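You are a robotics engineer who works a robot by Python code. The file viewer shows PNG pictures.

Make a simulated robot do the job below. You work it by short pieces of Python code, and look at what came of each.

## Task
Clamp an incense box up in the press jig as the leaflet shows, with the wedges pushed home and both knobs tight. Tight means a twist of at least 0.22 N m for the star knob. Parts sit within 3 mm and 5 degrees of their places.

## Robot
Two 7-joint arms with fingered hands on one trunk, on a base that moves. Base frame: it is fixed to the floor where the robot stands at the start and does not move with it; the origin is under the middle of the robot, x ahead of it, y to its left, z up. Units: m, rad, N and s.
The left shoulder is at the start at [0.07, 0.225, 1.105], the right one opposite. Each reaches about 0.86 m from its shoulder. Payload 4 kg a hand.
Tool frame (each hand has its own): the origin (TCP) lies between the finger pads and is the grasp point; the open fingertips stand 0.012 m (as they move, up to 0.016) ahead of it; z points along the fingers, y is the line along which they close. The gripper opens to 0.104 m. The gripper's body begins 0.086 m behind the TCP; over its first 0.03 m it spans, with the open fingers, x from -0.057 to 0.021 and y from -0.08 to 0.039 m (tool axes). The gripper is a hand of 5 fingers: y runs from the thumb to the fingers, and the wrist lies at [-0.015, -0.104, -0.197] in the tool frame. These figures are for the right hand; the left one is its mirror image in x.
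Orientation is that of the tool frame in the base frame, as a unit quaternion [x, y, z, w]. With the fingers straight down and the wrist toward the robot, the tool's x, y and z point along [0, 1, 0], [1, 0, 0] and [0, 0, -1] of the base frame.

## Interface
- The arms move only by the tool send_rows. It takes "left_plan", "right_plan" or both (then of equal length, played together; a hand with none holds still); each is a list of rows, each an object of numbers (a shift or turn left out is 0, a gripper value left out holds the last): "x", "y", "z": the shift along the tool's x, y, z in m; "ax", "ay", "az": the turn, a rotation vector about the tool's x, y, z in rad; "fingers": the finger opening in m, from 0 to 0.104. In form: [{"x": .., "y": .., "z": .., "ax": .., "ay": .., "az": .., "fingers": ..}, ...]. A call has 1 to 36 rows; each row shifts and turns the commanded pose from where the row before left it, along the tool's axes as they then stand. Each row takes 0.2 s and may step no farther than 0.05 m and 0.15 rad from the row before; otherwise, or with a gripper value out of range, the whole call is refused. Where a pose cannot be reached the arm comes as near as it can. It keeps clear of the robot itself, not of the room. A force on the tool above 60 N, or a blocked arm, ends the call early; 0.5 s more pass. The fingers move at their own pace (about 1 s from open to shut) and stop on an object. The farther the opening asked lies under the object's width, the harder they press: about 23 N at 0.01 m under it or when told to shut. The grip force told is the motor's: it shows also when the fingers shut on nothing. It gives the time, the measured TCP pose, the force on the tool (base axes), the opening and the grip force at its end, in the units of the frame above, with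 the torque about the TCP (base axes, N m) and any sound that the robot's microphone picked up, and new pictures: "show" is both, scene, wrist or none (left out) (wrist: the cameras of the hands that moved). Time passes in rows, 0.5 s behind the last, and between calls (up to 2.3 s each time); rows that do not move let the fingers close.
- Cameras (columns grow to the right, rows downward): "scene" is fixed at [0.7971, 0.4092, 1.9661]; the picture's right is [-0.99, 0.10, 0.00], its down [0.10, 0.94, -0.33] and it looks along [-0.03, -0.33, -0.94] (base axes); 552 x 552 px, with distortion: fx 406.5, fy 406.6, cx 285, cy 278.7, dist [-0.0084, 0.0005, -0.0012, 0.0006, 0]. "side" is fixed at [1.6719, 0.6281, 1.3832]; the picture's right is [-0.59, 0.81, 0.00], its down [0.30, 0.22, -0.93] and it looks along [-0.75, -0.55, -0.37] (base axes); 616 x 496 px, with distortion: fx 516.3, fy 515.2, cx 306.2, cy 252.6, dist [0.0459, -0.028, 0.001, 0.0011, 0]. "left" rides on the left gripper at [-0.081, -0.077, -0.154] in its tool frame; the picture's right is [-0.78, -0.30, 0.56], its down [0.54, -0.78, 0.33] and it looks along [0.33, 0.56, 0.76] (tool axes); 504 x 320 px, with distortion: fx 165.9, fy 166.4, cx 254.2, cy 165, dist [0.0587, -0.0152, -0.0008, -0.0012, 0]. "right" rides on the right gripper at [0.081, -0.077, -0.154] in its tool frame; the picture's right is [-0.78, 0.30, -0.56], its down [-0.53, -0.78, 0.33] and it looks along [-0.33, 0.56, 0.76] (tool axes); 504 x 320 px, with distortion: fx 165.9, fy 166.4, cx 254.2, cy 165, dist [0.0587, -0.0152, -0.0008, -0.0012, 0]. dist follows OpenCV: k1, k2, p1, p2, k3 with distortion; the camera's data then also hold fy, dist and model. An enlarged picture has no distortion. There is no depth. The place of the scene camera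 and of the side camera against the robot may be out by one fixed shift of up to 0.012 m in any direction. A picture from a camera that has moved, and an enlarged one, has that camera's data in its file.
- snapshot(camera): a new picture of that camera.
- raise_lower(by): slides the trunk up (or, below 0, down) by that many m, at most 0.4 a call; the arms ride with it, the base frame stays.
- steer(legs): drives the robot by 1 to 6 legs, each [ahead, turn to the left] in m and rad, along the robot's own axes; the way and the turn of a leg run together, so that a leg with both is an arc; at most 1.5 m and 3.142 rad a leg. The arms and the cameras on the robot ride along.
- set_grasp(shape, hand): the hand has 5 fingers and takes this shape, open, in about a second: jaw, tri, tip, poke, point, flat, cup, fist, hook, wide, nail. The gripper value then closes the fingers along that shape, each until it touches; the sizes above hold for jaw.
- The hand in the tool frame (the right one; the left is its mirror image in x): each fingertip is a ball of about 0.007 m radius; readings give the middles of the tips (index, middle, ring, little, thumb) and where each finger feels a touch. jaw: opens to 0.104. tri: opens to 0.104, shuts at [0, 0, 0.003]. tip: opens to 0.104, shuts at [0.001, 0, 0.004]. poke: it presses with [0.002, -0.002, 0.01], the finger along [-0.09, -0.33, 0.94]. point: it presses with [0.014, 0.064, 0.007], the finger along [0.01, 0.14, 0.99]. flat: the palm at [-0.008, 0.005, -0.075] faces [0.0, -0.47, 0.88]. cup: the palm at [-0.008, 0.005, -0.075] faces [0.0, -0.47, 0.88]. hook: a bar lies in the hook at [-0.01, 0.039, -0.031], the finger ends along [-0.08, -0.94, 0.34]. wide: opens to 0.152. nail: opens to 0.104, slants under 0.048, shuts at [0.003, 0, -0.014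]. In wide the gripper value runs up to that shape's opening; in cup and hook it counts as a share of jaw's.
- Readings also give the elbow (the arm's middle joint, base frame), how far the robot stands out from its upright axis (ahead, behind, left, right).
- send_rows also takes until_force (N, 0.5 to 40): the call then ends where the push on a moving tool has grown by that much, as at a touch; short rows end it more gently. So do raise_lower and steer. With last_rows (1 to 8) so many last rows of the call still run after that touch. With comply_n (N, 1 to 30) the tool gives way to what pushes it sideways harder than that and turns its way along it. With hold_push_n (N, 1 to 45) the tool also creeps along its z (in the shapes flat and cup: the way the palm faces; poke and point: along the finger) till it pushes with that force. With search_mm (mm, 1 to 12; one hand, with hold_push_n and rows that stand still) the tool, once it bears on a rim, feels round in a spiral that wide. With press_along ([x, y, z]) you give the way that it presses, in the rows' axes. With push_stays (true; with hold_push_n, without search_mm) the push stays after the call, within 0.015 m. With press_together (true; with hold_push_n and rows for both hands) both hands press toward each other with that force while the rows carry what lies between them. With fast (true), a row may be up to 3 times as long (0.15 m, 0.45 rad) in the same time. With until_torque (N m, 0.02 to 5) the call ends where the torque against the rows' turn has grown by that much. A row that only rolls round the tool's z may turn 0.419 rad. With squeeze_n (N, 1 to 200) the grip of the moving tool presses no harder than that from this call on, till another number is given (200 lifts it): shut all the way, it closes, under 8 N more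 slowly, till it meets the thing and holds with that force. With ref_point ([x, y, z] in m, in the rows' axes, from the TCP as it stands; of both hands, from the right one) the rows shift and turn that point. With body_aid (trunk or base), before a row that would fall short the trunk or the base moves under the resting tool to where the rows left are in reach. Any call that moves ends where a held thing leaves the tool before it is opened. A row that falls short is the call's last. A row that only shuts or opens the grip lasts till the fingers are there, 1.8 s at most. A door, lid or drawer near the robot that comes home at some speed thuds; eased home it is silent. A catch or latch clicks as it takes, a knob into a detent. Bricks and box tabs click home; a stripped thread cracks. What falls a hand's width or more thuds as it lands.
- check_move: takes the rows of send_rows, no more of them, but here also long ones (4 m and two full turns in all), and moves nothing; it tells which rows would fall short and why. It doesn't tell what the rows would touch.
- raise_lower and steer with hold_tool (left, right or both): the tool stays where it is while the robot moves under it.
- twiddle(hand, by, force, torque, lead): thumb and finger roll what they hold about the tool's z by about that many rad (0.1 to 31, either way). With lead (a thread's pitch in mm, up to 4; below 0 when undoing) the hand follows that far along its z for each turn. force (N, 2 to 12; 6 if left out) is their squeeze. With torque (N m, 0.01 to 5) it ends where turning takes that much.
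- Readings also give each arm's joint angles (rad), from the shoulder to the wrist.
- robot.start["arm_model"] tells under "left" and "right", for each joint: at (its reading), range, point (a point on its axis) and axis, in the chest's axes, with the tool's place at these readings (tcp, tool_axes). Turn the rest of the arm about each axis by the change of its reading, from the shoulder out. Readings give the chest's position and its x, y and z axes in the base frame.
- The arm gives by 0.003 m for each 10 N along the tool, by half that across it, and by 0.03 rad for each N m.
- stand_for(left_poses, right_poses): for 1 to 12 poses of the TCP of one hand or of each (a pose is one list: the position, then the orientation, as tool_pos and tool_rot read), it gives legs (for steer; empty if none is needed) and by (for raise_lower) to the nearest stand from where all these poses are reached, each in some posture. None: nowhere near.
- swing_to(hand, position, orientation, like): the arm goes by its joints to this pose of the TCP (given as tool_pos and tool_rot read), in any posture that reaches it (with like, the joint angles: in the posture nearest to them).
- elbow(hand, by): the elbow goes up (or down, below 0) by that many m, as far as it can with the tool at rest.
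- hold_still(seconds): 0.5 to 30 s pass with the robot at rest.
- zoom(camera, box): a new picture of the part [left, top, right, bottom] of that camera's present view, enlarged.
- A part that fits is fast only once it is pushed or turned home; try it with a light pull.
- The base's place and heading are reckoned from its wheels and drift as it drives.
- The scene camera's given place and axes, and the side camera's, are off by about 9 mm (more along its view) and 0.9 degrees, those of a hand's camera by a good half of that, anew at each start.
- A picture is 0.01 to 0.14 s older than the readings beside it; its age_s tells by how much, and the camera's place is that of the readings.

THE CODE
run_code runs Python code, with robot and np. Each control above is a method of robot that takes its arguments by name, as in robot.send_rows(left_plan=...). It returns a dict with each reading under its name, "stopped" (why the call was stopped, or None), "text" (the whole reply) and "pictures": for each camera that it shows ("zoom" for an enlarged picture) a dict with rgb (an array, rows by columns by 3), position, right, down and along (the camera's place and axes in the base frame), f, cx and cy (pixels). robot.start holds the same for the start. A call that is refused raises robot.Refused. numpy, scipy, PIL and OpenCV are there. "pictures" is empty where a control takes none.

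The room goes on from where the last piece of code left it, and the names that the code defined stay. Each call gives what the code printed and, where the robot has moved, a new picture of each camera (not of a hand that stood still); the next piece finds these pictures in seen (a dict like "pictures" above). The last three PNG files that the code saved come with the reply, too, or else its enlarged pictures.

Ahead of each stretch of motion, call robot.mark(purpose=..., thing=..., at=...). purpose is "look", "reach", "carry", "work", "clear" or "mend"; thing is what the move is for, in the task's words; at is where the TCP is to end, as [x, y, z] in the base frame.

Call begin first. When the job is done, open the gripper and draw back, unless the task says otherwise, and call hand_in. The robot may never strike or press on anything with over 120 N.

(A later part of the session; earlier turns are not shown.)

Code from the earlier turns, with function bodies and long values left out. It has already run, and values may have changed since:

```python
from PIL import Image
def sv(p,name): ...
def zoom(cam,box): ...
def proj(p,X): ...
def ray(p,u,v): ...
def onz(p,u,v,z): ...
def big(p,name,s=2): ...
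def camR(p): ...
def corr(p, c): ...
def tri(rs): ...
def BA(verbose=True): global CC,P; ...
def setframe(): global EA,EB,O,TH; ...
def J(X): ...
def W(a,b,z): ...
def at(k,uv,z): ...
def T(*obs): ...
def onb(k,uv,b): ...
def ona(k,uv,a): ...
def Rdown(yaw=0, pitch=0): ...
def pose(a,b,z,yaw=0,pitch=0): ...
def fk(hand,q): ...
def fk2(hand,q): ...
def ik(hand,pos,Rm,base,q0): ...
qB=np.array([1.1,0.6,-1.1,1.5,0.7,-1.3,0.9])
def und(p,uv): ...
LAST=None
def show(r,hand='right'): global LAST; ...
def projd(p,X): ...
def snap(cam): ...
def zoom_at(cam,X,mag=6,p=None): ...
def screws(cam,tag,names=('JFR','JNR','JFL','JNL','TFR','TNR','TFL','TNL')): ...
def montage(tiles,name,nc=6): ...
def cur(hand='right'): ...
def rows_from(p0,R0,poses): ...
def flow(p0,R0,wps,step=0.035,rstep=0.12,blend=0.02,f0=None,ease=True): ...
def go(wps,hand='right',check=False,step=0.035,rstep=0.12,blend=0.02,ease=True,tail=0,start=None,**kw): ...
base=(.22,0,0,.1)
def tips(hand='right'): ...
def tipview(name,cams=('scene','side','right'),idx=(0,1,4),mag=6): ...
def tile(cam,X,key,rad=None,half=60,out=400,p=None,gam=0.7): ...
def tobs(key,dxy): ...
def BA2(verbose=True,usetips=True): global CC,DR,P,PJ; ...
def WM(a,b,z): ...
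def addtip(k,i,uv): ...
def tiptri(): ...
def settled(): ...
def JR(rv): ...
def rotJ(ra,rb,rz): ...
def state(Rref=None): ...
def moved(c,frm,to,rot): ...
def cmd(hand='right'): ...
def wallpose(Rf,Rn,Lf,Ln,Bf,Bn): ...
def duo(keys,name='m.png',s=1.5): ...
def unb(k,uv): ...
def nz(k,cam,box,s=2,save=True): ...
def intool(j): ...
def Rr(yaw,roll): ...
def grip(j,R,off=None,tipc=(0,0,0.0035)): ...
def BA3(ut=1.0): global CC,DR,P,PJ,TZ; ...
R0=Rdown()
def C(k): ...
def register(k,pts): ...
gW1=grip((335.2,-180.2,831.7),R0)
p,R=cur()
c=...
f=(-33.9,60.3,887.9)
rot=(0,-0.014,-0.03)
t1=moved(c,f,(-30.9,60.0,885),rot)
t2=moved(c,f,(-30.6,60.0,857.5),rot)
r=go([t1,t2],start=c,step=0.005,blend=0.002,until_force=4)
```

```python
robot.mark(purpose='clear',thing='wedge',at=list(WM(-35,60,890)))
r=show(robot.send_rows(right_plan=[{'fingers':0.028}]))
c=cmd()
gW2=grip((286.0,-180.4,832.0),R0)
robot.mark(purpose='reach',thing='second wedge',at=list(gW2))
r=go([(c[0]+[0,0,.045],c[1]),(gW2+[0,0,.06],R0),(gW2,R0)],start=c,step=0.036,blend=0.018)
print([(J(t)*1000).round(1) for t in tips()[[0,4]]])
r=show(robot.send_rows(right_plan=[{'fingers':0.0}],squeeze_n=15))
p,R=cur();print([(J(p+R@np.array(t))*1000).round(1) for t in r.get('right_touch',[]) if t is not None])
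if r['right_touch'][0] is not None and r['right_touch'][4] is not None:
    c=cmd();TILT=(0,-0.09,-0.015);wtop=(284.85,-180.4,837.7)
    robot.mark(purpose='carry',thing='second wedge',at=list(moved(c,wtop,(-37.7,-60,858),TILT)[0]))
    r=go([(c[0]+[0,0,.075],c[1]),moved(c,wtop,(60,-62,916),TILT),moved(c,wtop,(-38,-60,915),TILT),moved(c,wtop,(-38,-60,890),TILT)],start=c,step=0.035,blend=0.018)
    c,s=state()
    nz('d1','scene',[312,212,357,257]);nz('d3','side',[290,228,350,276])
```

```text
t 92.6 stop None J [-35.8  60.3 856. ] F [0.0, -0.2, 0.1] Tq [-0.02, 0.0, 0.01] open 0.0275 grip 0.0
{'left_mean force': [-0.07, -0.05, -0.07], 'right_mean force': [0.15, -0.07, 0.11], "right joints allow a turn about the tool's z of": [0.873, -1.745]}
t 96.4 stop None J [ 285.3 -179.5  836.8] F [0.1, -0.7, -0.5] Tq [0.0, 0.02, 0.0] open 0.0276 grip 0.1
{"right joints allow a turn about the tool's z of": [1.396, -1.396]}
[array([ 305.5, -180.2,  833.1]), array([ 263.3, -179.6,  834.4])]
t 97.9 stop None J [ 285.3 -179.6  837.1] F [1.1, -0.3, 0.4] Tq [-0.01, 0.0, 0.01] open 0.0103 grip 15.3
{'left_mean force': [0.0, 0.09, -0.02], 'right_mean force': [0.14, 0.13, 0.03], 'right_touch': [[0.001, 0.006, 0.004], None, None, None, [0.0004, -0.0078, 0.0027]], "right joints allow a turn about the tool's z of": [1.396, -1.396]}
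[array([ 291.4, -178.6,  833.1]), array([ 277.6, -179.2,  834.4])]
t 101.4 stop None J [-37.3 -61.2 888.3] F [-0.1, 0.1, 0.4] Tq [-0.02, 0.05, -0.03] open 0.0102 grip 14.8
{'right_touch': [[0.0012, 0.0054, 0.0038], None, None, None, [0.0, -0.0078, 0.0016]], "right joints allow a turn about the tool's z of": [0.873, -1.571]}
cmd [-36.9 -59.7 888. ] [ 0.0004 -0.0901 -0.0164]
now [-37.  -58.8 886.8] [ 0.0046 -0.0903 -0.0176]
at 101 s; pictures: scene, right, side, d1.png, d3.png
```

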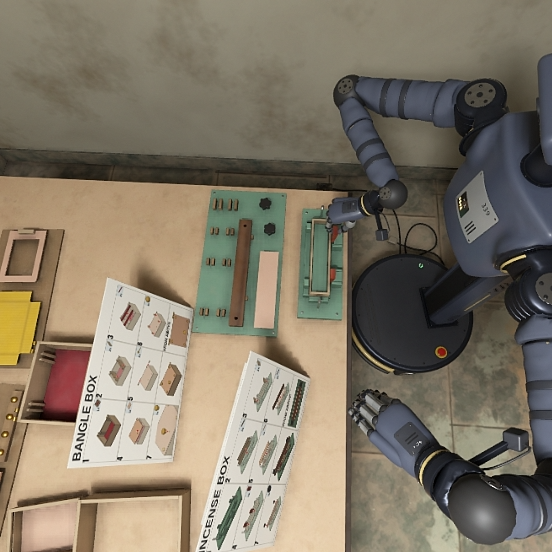

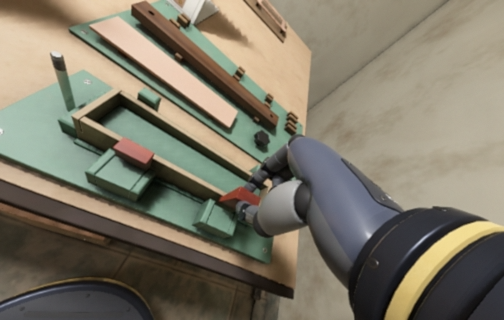

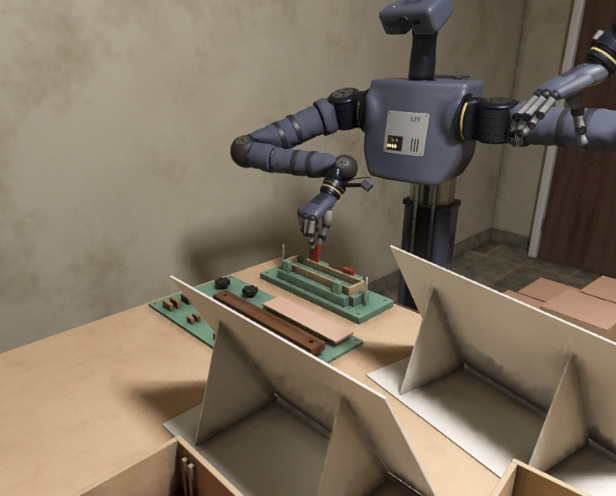

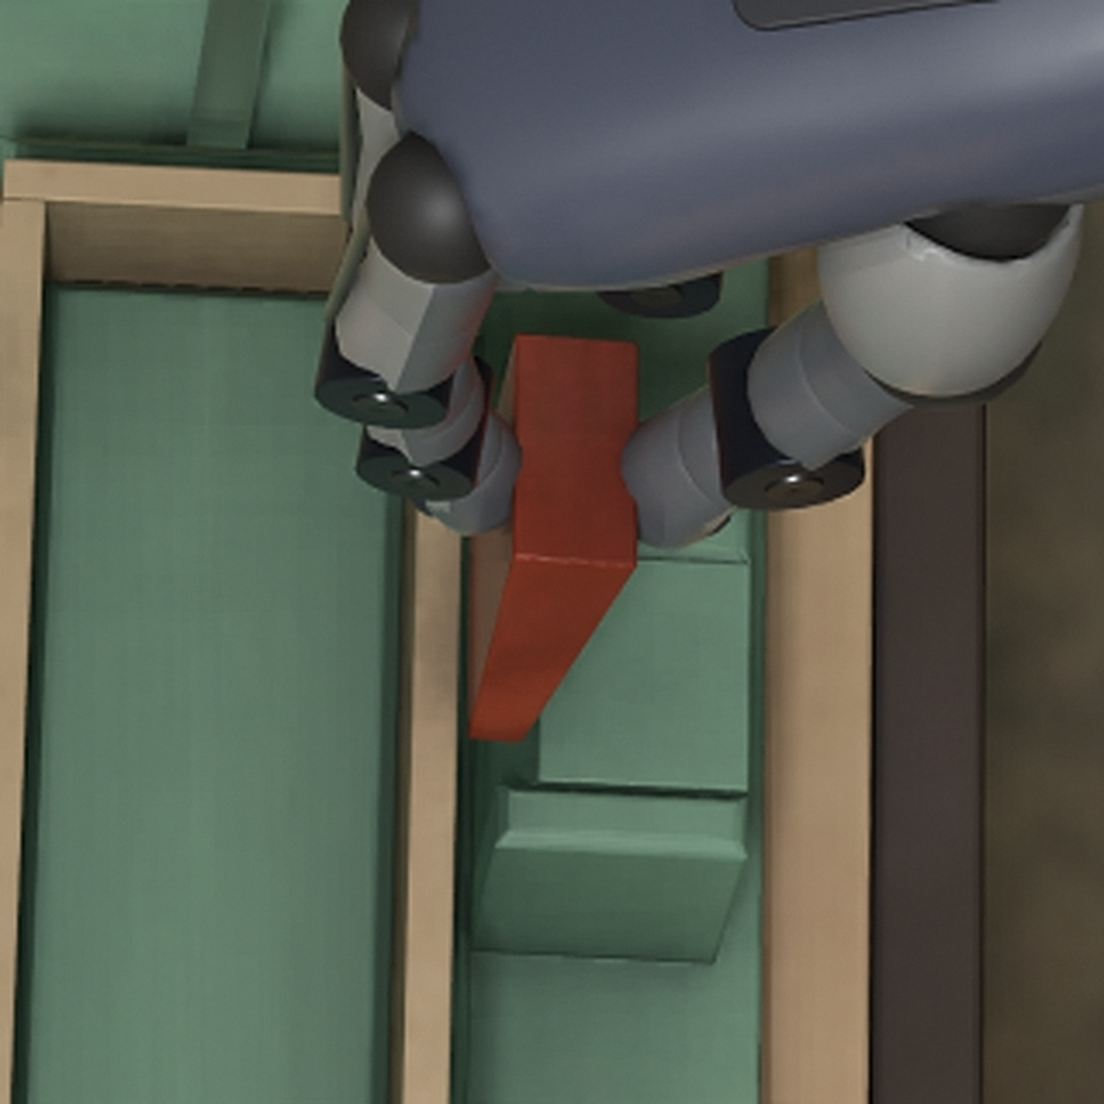

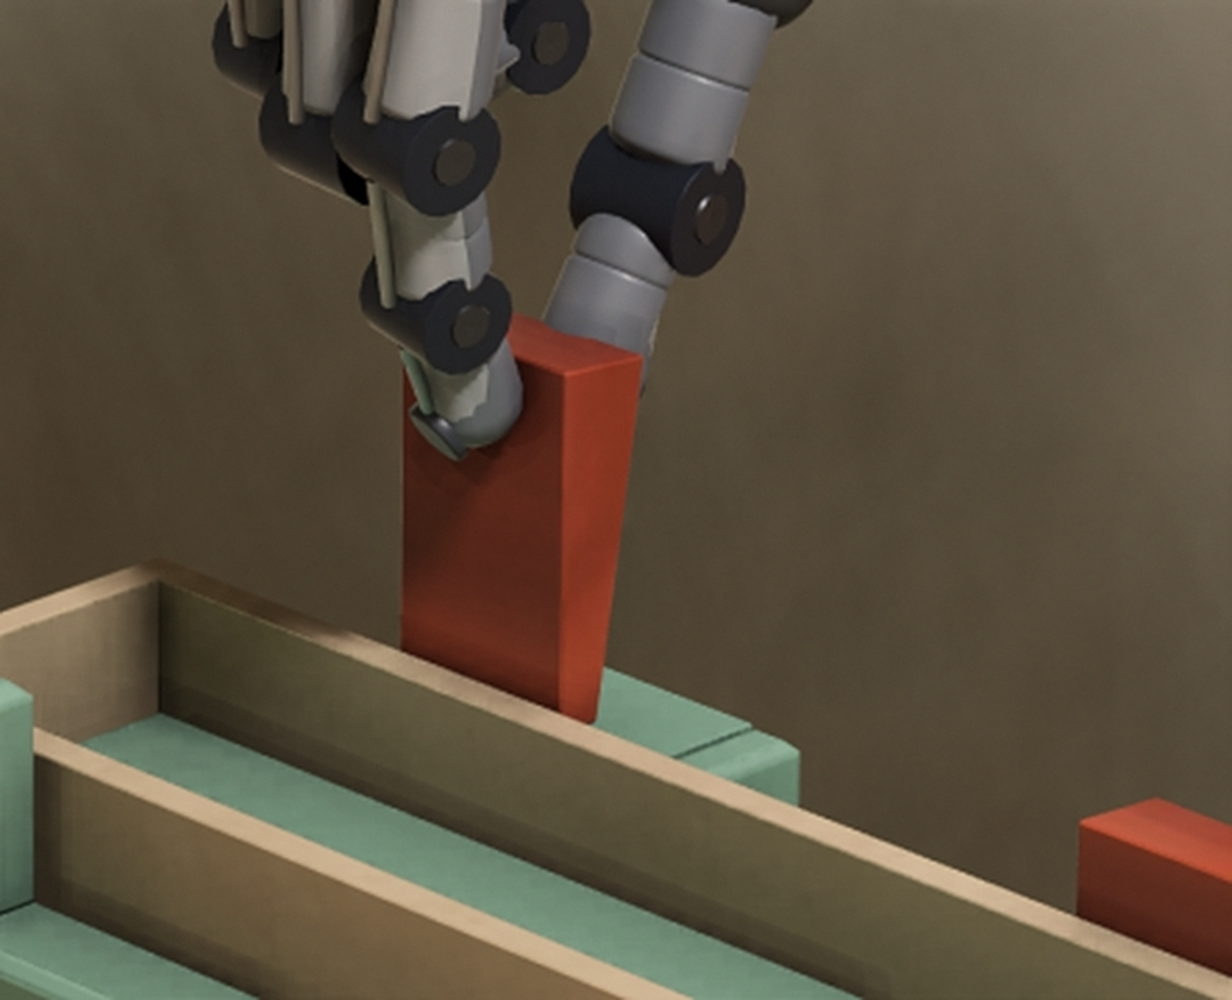

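```python
for n,o in [('top FL',[('d1',(514,556)),('d3',(565,377))]),('top NL',[('d1',(636,564)),('d3',(643,356))]),('bot NL',[('d1',(521,740)),('d3',(595,720))])]:print(n,*T(*o))
print('bot FL',onb('d1',(470,738),-.0455),'far edge',at('d1',(516,335),.8895),at('d1',(514,556),.8895))
print('wedge 1 top FR',ona('d3',(1081,823),-.0296))
```

```text
top FL [-31.6 -46.8 889.5] [0.1 0.1]
top NL [-46.1 -46.9 888.6] [0.1 0.1]
bot NL [-37.4 -46.  840. ] [0. 0.]
bot FL [-31.1 -45.5 841. ] far edge [-31.2199 -75.8166 889.5   ] [-31.5291 -46.8236 889.5   ]
wedge 1 top FR [-29.6  46.  856.3]
at 101 s; pictures: none, as the robot has not moved
```

```python
f=(-31.4,-61.8,889.5);rot=(-0.012,0.005,-0.008)
t1=moved(c,f,(-30.5,-60.2,886),rot);t2=moved(c,f,(-30.3,-60.2,858),rot)
r=go([t1,t2],start=c,step=0.005,blend=0.002,until_force=4)
nz('d1','scene',[312,212,357,257],save=False);nz('d3','side',[290,236,350,284],save=False);duo(['d1','d3'],s=1.3)
```

```text
t 103.5 stop None J [-35.1 -58.4 856.1] F [-0.2, 0.7, 0.0] Tq [0.0, -0.01, -0.03] open 0.0102 grip 14.8
{'right_touch': [[0.0011, 0.0056, 0.0033], None, None, None, [-0.0003, -0.008, 0.0019]], "right joints allow a turn about the tool's z of": [0.873, -1.571]}
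{'d1': 0, 'd3': 718}
at 104 s; pictures: scene, right, side, m.png
```

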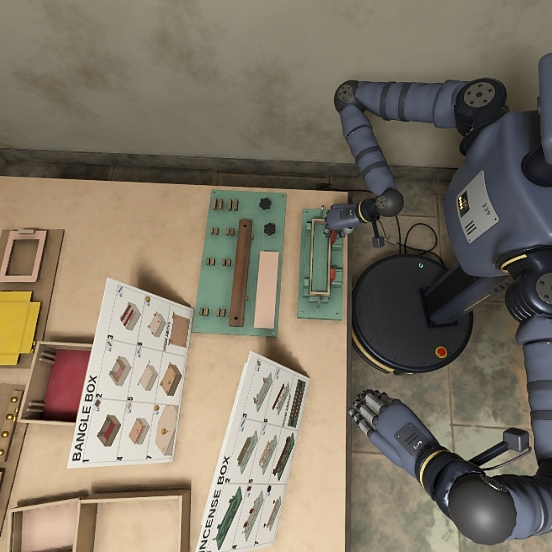

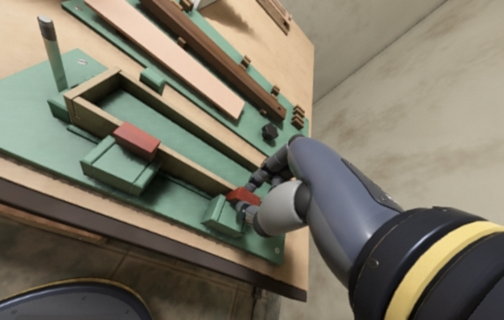

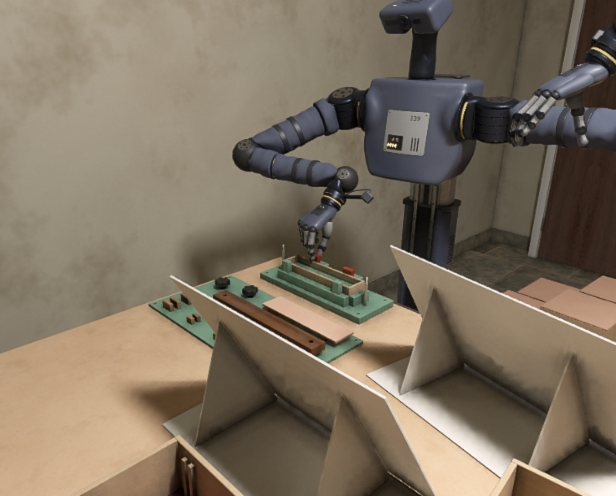

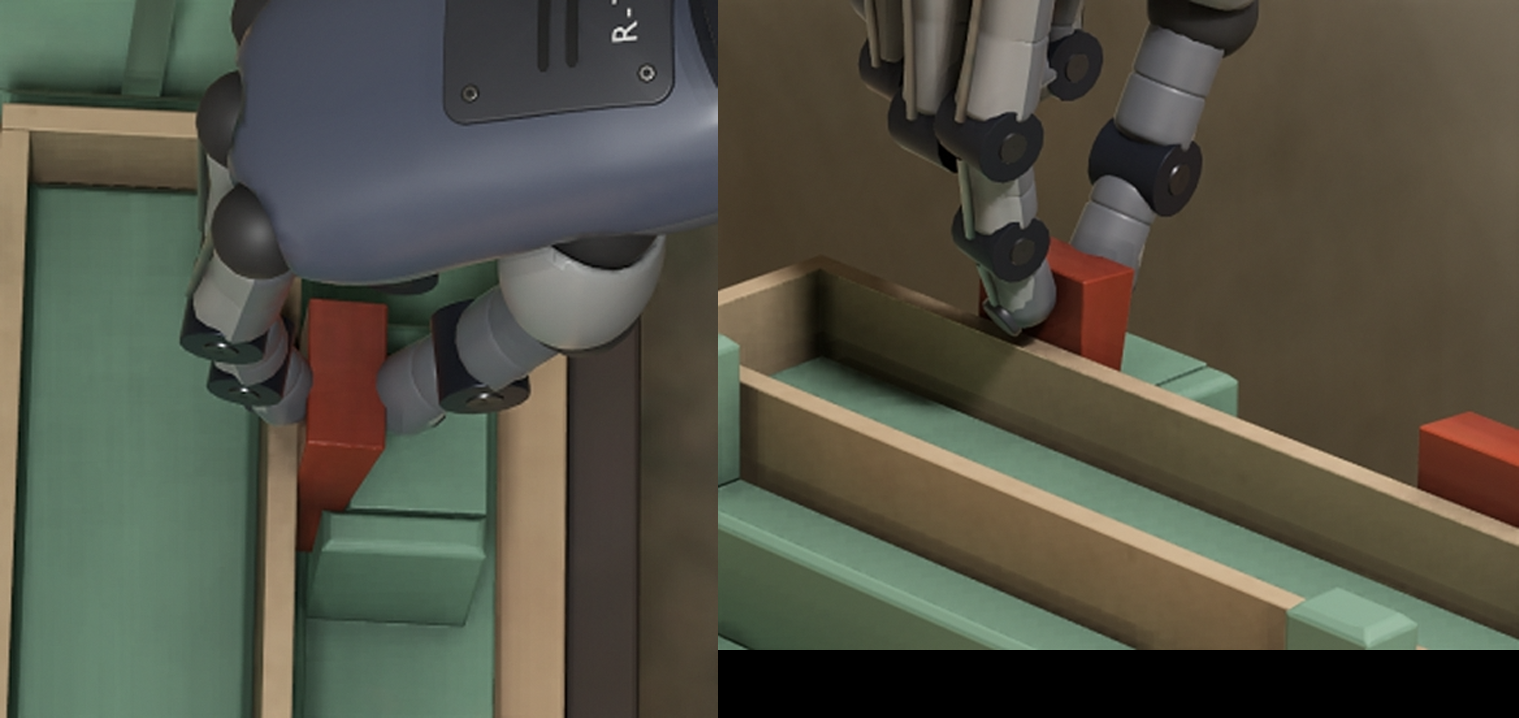

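```python
RP=Rdown(np.radians(25),0.2)
PK=(0.002,-0.002,0.01)
for j in [(-37,-60,875),(-37,-60,848),(-37,60,875),(-37,60,848)]:
    q,e,m,el=ik('right',grip(j,RP,tipc=PK),RP,base,qB);print(q.round(2),round(e,3),round(m,2))
print('finger dir',JR(RP@np.array([-0.09,-0.33,0.94])))
robot.mark(purpose='clear',thing='second wedge',at=list(grip((-37,-60,880),RP,tipc=PK)))
r=show(robot.send_rows(right_plan=[{'fingers':0.028}]))
c=cmd()
r=go([(c[0]+[0,0,.022],c[1]),(grip((-37,-60,880),RP,tipc=PK),RP)],start=c,step=0.02,rstep=0.12,blend=0.008)
robot.mark(purpose='work',thing='wedges',at=list(grip((-37,-60,850),RP,tipc=PK)))
r=show(robot.set_grasp(shape='poke',hand='right'));print(r['right_fingertips'])
c,s=state(RP)
print((J(tips()[0])*1000).round(1))
nz('d3','side',[295,225,365,281]);nz('d1','scene',[305,215,365,290],s=1.6)
```

```text
[ 0.65  0.89 -1.3   2.48  0.06 -1.38  1.22] 0.001 0.03
[ 0.59  0.89 -1.33  2.42 -0.02 -1.32  1.24] 0.001 0.09
[ 0.78  0.44 -1.42  2.26  0.05 -1.61  1.26] 0.0 0.26
[ 0.73  0.45 -1.44  2.21 -0.01 -1.55  1.27] 0.0 0.31
finger dir [-0.0858 -0.1393 -0.9868]
t 105.0 stop None J [-34.8 -58.4 856.4] F [0.1, 0.2, -0.3] Tq [-0.02, 0.02, -0.01] open 0.028 grip 0.1
{'left_mean force': [0.08, 0.33, 0.06], 'right_mean force': [0.04, -0.18, -0.23], "right joints allow a turn about the tool's z of": [0.873, -1.571]}
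t 107.1 stop None J [-37.1 -62.9 890.8] F [-0.2, -0.8, 0.1] Tq [0.0, -0.03, 0.03] open 0.0282 grip 0.1
{"right joints allow a turn about the tool's z of": [0.698, -1.222]}
t 108.7 stop None J [-37.4 -63.  890.8] F [0.1, -0.2, 0.8] Tq [0.04, 0.01, 0.03] open 0.0 grip 0.1
[[0.0005, 0.0061, 0.0037], [-0.009, -0.0038, -0.044], [-0.0247, -0.0075, -0.0491], [-0.0378, -0.0087, -0.0566], [0.0104, 0.0003, -0.0398]]
cmd [-35.6 -61.8 890.4] [-0.      0.      0.0002]
now [-37.2 -60.1 889. ] [-0.0005  0.0014 -0.0029]
[-31.5 -59.7 888.4]
at 109 s; pictures: scene, right, side, d3.png, d1.png
```

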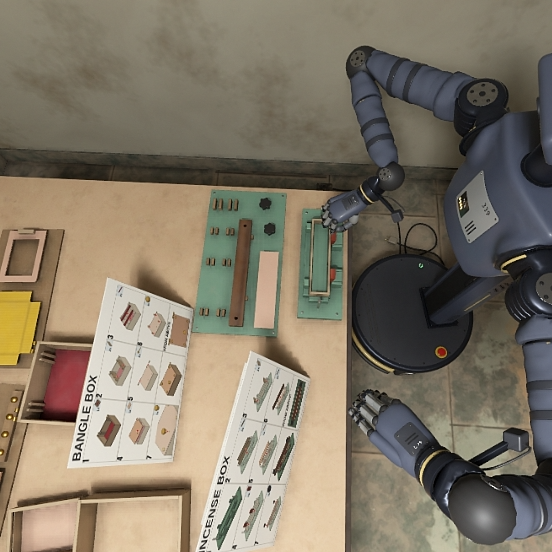

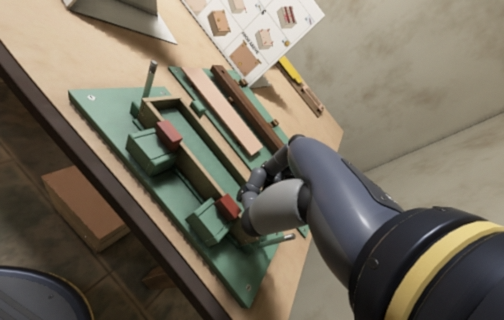

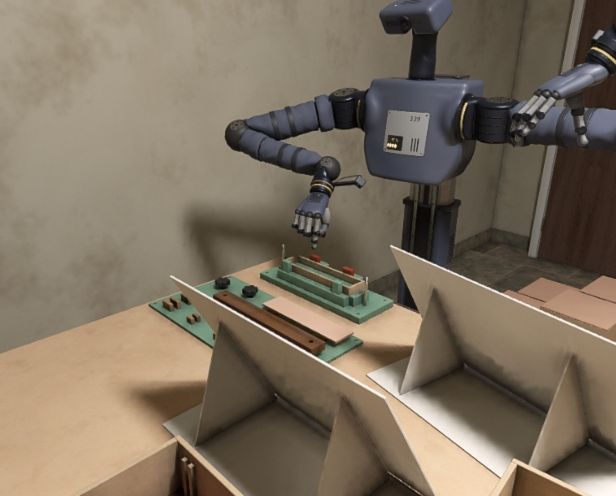

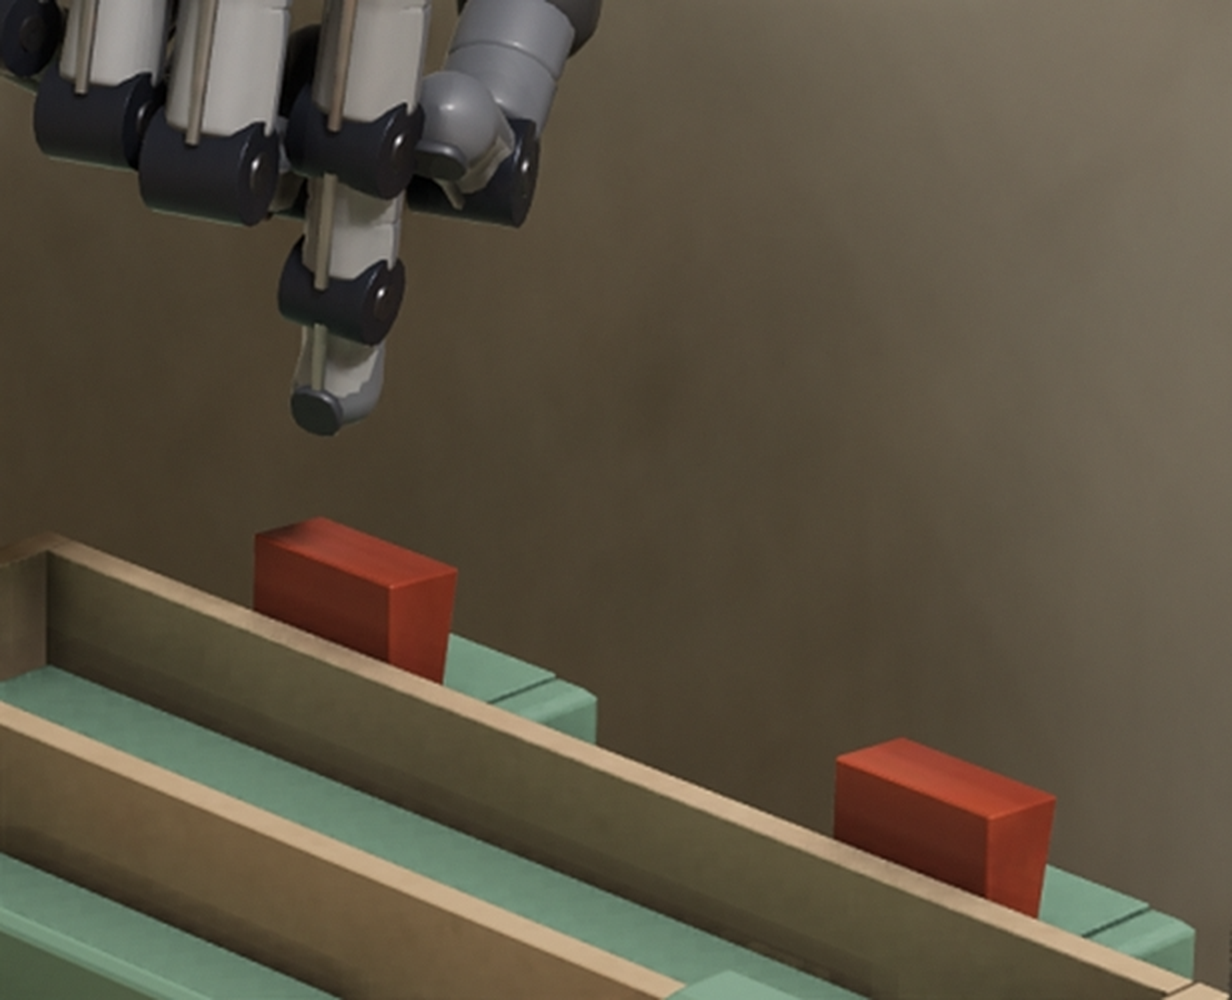

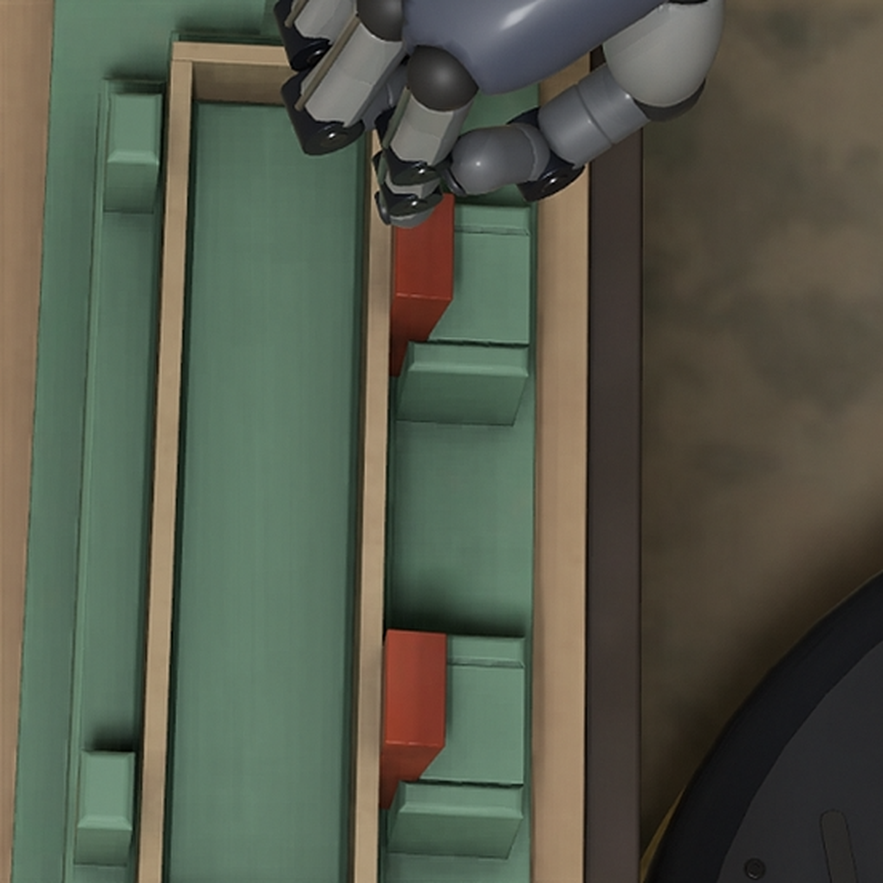

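```python
def wedges(k3,k1,picks):
    for n,(a,b) in picks.items():print(n,*T((k1,a),(k3,b)))
wedges('d3','d1',{'R FL':((397,294),(389,587)),'R NL':((452,298),(457,570)),'L FL':((385,741),(988,819)),'L NL':((444,745),(1056,799))})
f=(-31.2,-59.7,881.4)
t1=moved(c,f,(-36.8,-60,866),(0,0,0));t2=moved(c,f,(-36.8,-60,840),(0,0,0))
rows=rows_from(*c,flow(*c,[t1],step=0.005,ease=False)+flow(*t1,[t2],step=0.002,ease=False))
r=show(robot.send_rows(right_plan=rows,until_force=20));print(r['right_fingertips'])
nz('d3','side',[295,225,365,281])
```

```text
R FL [-29.7 -45.5 856.1] [0.2 0.2]
R NL [-43.9 -45.3 855.1] [0.2 0.2]
L FL [-29.4  74.7 856. ] [0.1 0.1]
L NL [-44.   74.7 854.8] [0.3 0.3]
t 112.6 stop stopped in row 17 (right hand): the force on the tool changed by as much as was asked; the commanded pose now lies on the row's line, as far along as the tool got J [-40.9 -60.6 864.6] F [0.3, 1.0, 2.4] Tq [0.0, -0.05, 0.01] open 0.0 grip 0.0
{'right_touch': [[0.005, 0.0026, 0.0107], None, None, None, None], "right joints allow a turn about the tool's z of": [0.698, -1.222], 'stopped in row 17 (right hand)': "the force on the tool changed by as much as was asked; the commanded pose now lies on the row's line, as far along as the tool got"}
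[[0.0019, 0.0002, 0.0031], [-0.0088, -0.004, -0.047], [-0.0254, -0.0069, -0.0553], [-0.0369, -0.0083, -0.0615], [0.0061, -0.0031, -0.0408]]
at 113 s; pictures: scene, right, side, d3.png
```

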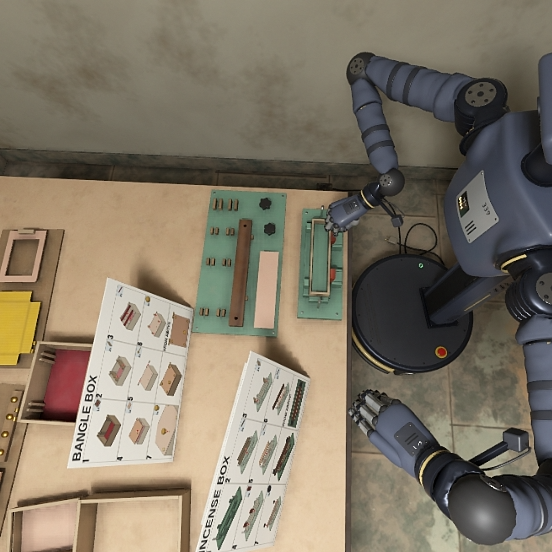

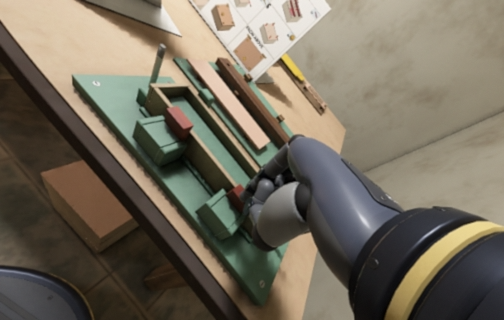

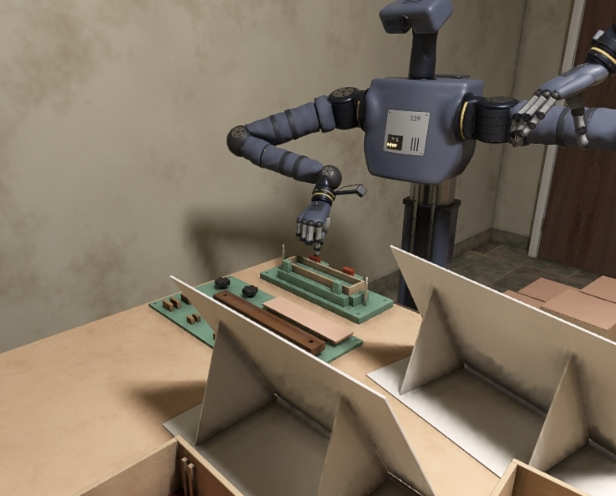

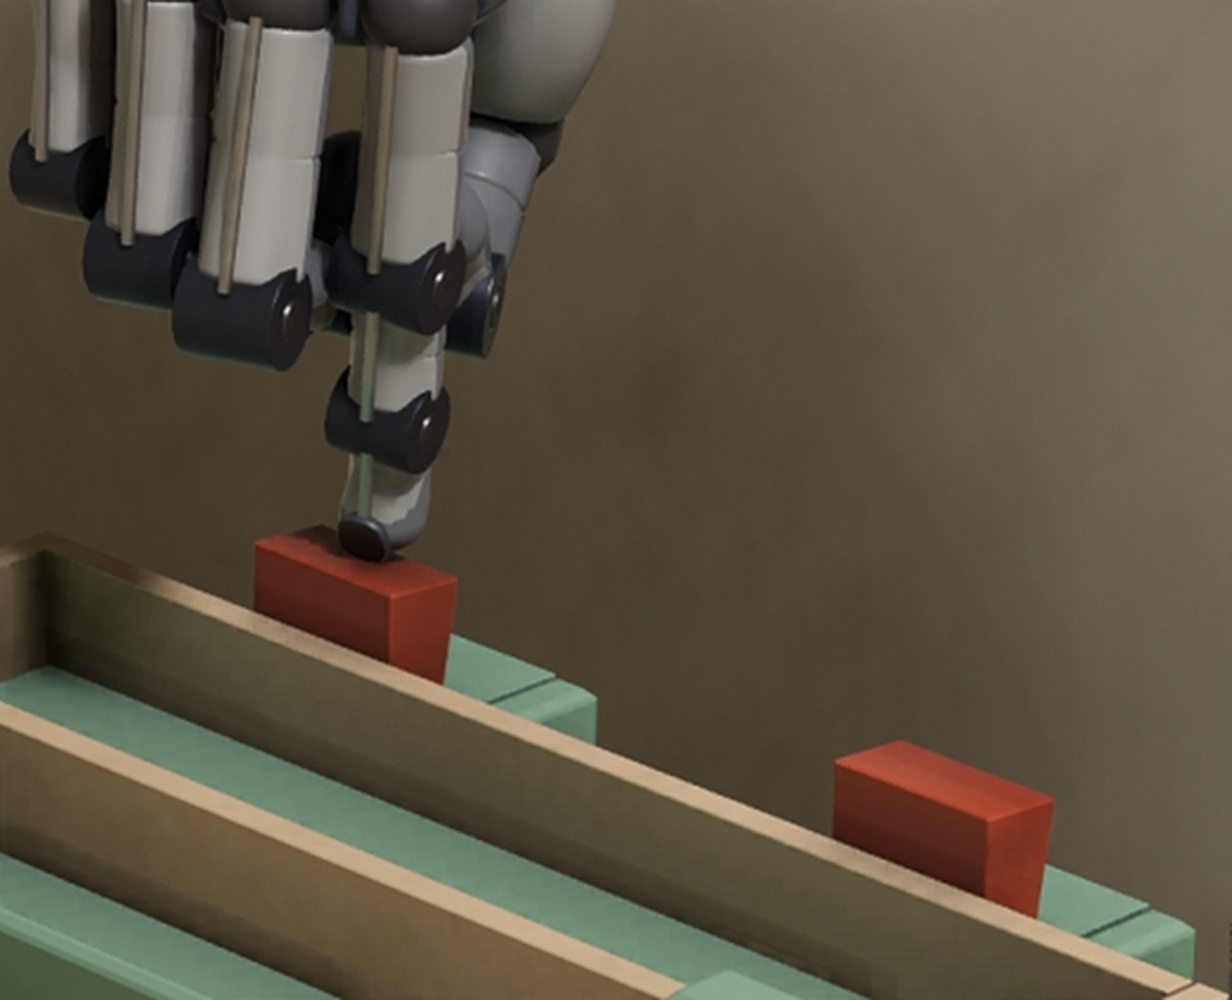

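```python
print('R wedge',ona('d3',(389,597),-.0294),'L wedge',ona('d3',(986,821),-.0294))
nz('lf1','left',[190,165,310,300],s=2.6)
```

```text
R wedge [-29.4 -45.4 854.6] L wedge [-29.4  74.5 855.6]
at 113 s; pictures: lf1.png
```

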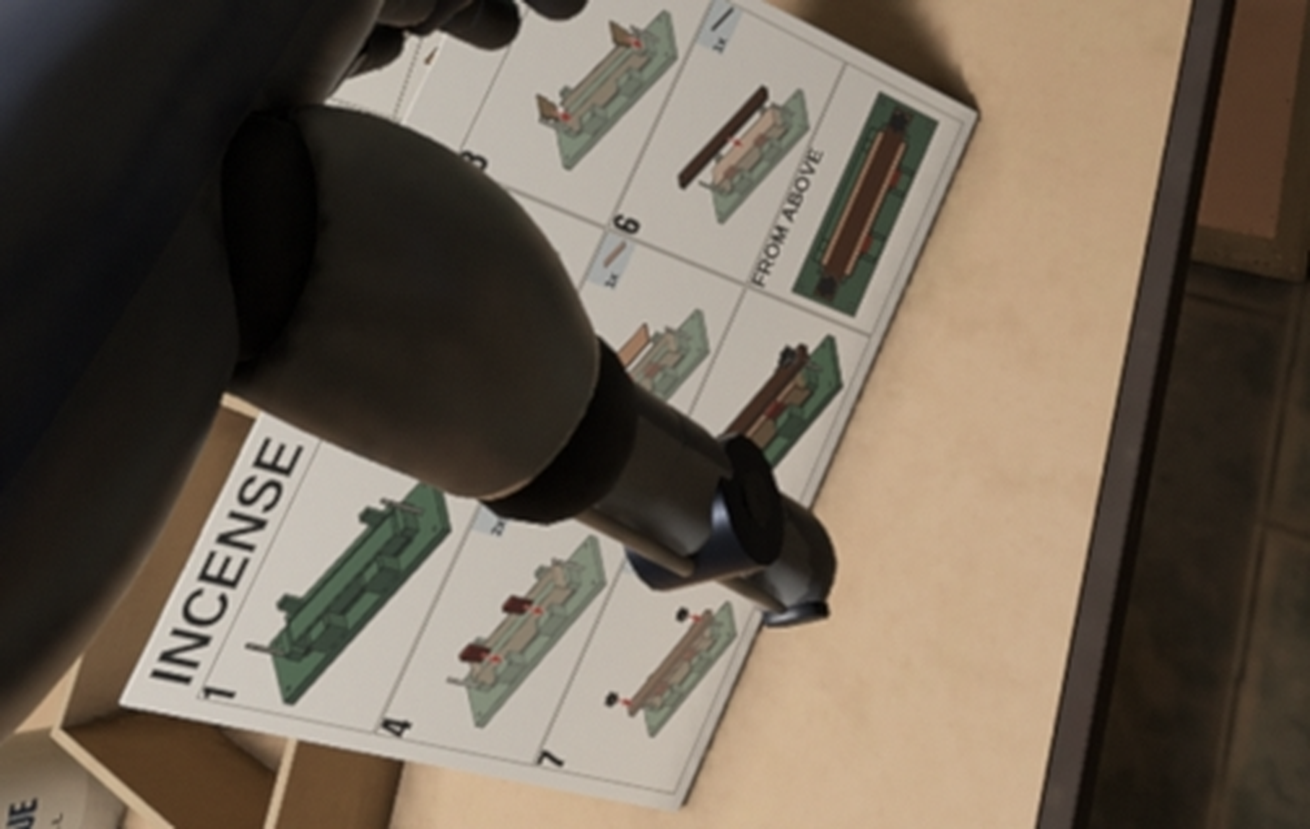

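```python
z=zoom('scene',[252,428,308,484]);im=Image.fromarray(z['rgb']).rotate(-90,expand=True).resize((1380,1380),Image.LANCZOS).crop((0,150,1380,1200));im.save('lf.png')
```

```text
at 113 s; pictures: lf.png
```

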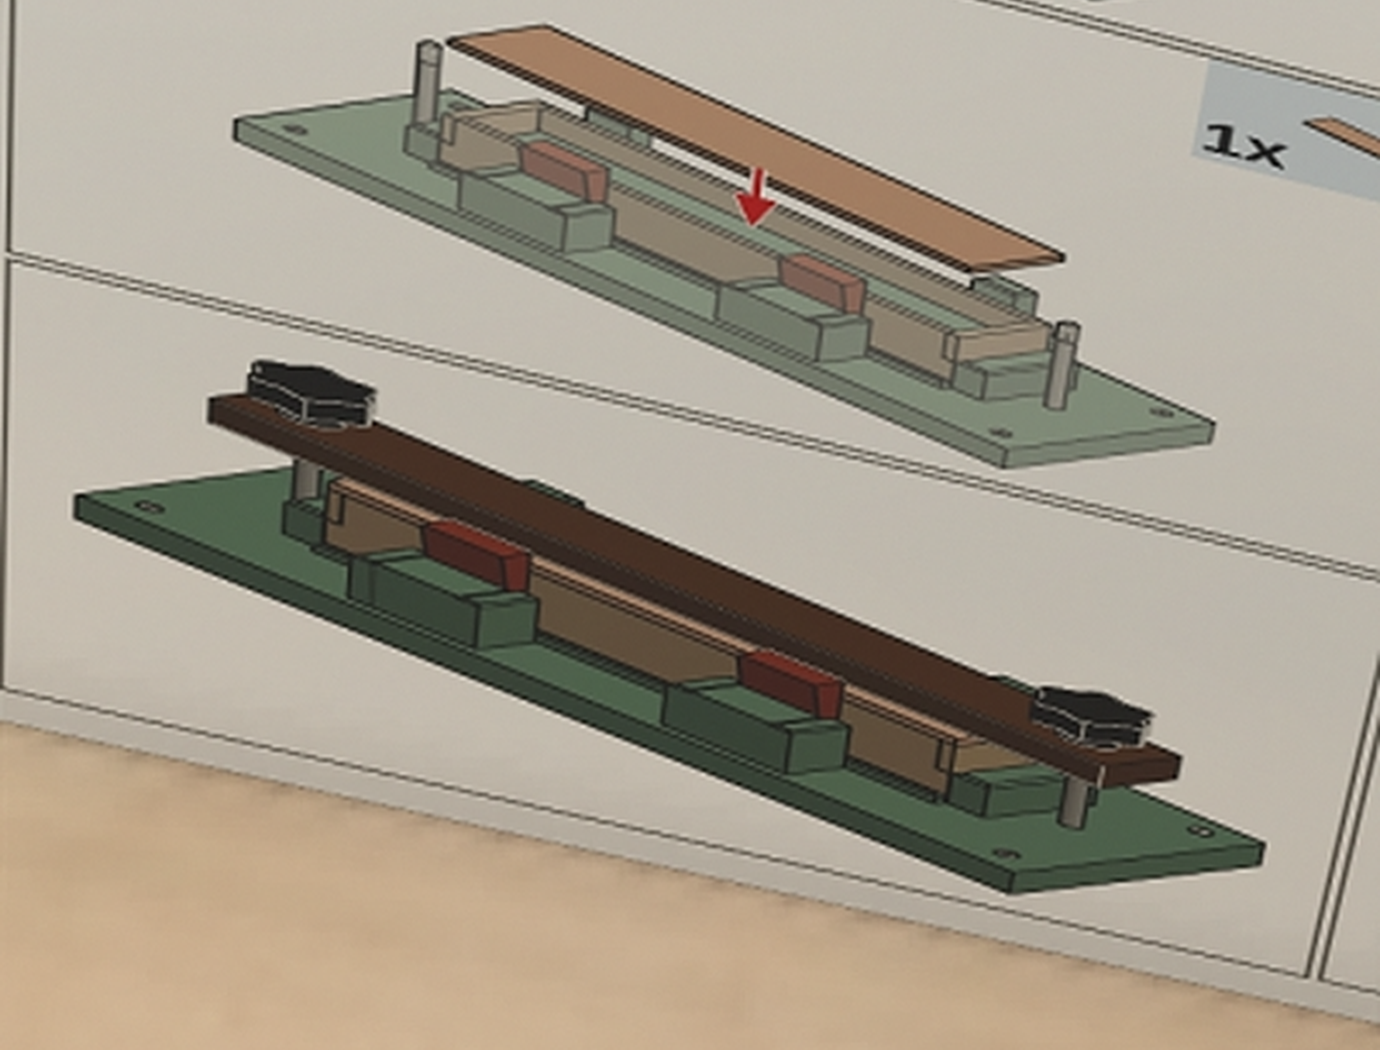

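```python
def dlt(pts):
    X=np.array([p[0] for p in pts],float)-[0,0,820];X/=100;U=np.array([p[1] for p in pts],float)/500
    A=[];B=[]
    for x,u in zip(X,U):
        A.append(np.r_[x,1,0,0,0,0,-u[0]*x]);A.append(np.r_[0,0,0,0,x,1,-u[1]*x]);B+=list(u)
    h=np.r_[np.linalg.lstsq(np.array(A),np.array(B),rcond=None)[0],1].reshape(3,4)
    def f(j):
        v=h@np.r_[(np.array(j,float)-[0,0,820])/100,1];return v[:2]/v[2]*500
    print('res',max(np.linalg.norm(f(p[0])-p[1]) for p in pts));return f
f5=dlt([((-72,180,797.6),(235,120)),((-72,-180,797.6),(1006,449)),((60,-180,797.6),(1215,424)),((60,180,797.6),(449,90)),((0,148,873.5),(429,45)),((0,-148,873.5),(1069,326)),((0,-148,797.6),(1055,406)),((-66.5,-84,831),(820,326)),((-66.5,-84,797.6),(817,361)),((-35.6,-84,831),(868,319)),((-66.5,36,831),(566,216)),((-66.5,36,797.6),(565,251)),((-35.6,36,831),(612,209)),((-29,-120,843.6),(957,338))])
for ab,uv in [((-29.2,-75),(865,279)),((-43.5,-75),(846,283)),((-43.5,-45),(779,258)),((-29.2,45),(607,169)),((-43.5,45),(589,172))]:
    zs=np.arange(835,870,.25);e=[np.linalg.norm(f5((*ab,z))-uv) for z in zs];print(ab,zs[np.argmin(e)],round(min(e),1))
```

```text
res 3.6408506337294972
(-29.2, -75) 860.0 0.5
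(-43.5, -75) 859.25 3.6
(-43.5, -45) 856.5 0.6
(-29.2, 45) 858.0 0.5
(-43.5, 45) 858.5 4.6
at 113 s; pictures: none, as the robot has not moved
```

```python
c=cmd();tip=J(c[0]+c[1]@np.array(LAST['right_fingertips'][0]))*1000;print(tip)
f=tuple(tip)
robot.mark(purpose='work',thing='left wedge',at=list(moved(c,f,(-36.8,60,861),(0,0,0))[0]))
t1=moved(c,f,(tip[0],tip[1],880),(0,0,0));t2=moved(c,f,(-37,60,880),(0,0,0));t3=moved(c,f,(-37,60,869),(0,0,0))
r=go([t1,t2,t3],start=c,step=0.025,blend=0.008)
tip=J(tips()[0])*1000;print(tip,r['right_fingertips'][0])
c=cmd()
t1=moved(c,tip,(-36.6,60,865),(0,0,0));t2=moved(c,tip,(-36.6,60,847),(0,0,0))
rows=rows_from(*c,[t1]+flow(*t1,[t2],step=0.002,ease=False))
r=show(robot.send_rows(right_plan=rows,until_force=20));print(r['right_fingertips'][0])
nz('d3','side',[295,225,365,281])
```

```text
[-42.1959 -59.8443 861.1632]
t 114.5 stop None J [-36.1  57.6 871. ] F [0.7, 0.2, 0.3] Tq [-0.04, -0.03, -0.01] open 0.0 grip 0.2
{"right joints allow a turn about the tool's z of": [1.222, -1.571]}
[-35.6465  59.6154 867.2851] [0.0016, 0.0005, 0.0039]
t 117.1 stop stopped in row 11 (right hand): the force on the tool changed by as much as was asked; the commanded pose now lies on the row's line, as far along as the tool got J [-37.   59.1 865.2] F [-1.1, -0.3, 1.4] Tq [0.03, 0.05, 0.0] open 0.0 grip 0.1
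{'right_touch': [[0.0046, 0.0029, 0.0112], None, None, None, None], "right joints allow a turn about the tool's z of": [1.222, -1.571], 'stopped in row 11 (right hand)': "the force on the tool changed by as much as was asked; the commanded pose now lies on the row's line, as far along as the tool got"}
[0.0024, -0.0004, 0.0028]
at 117 s; pictures: scene, right, side, d3.png
```

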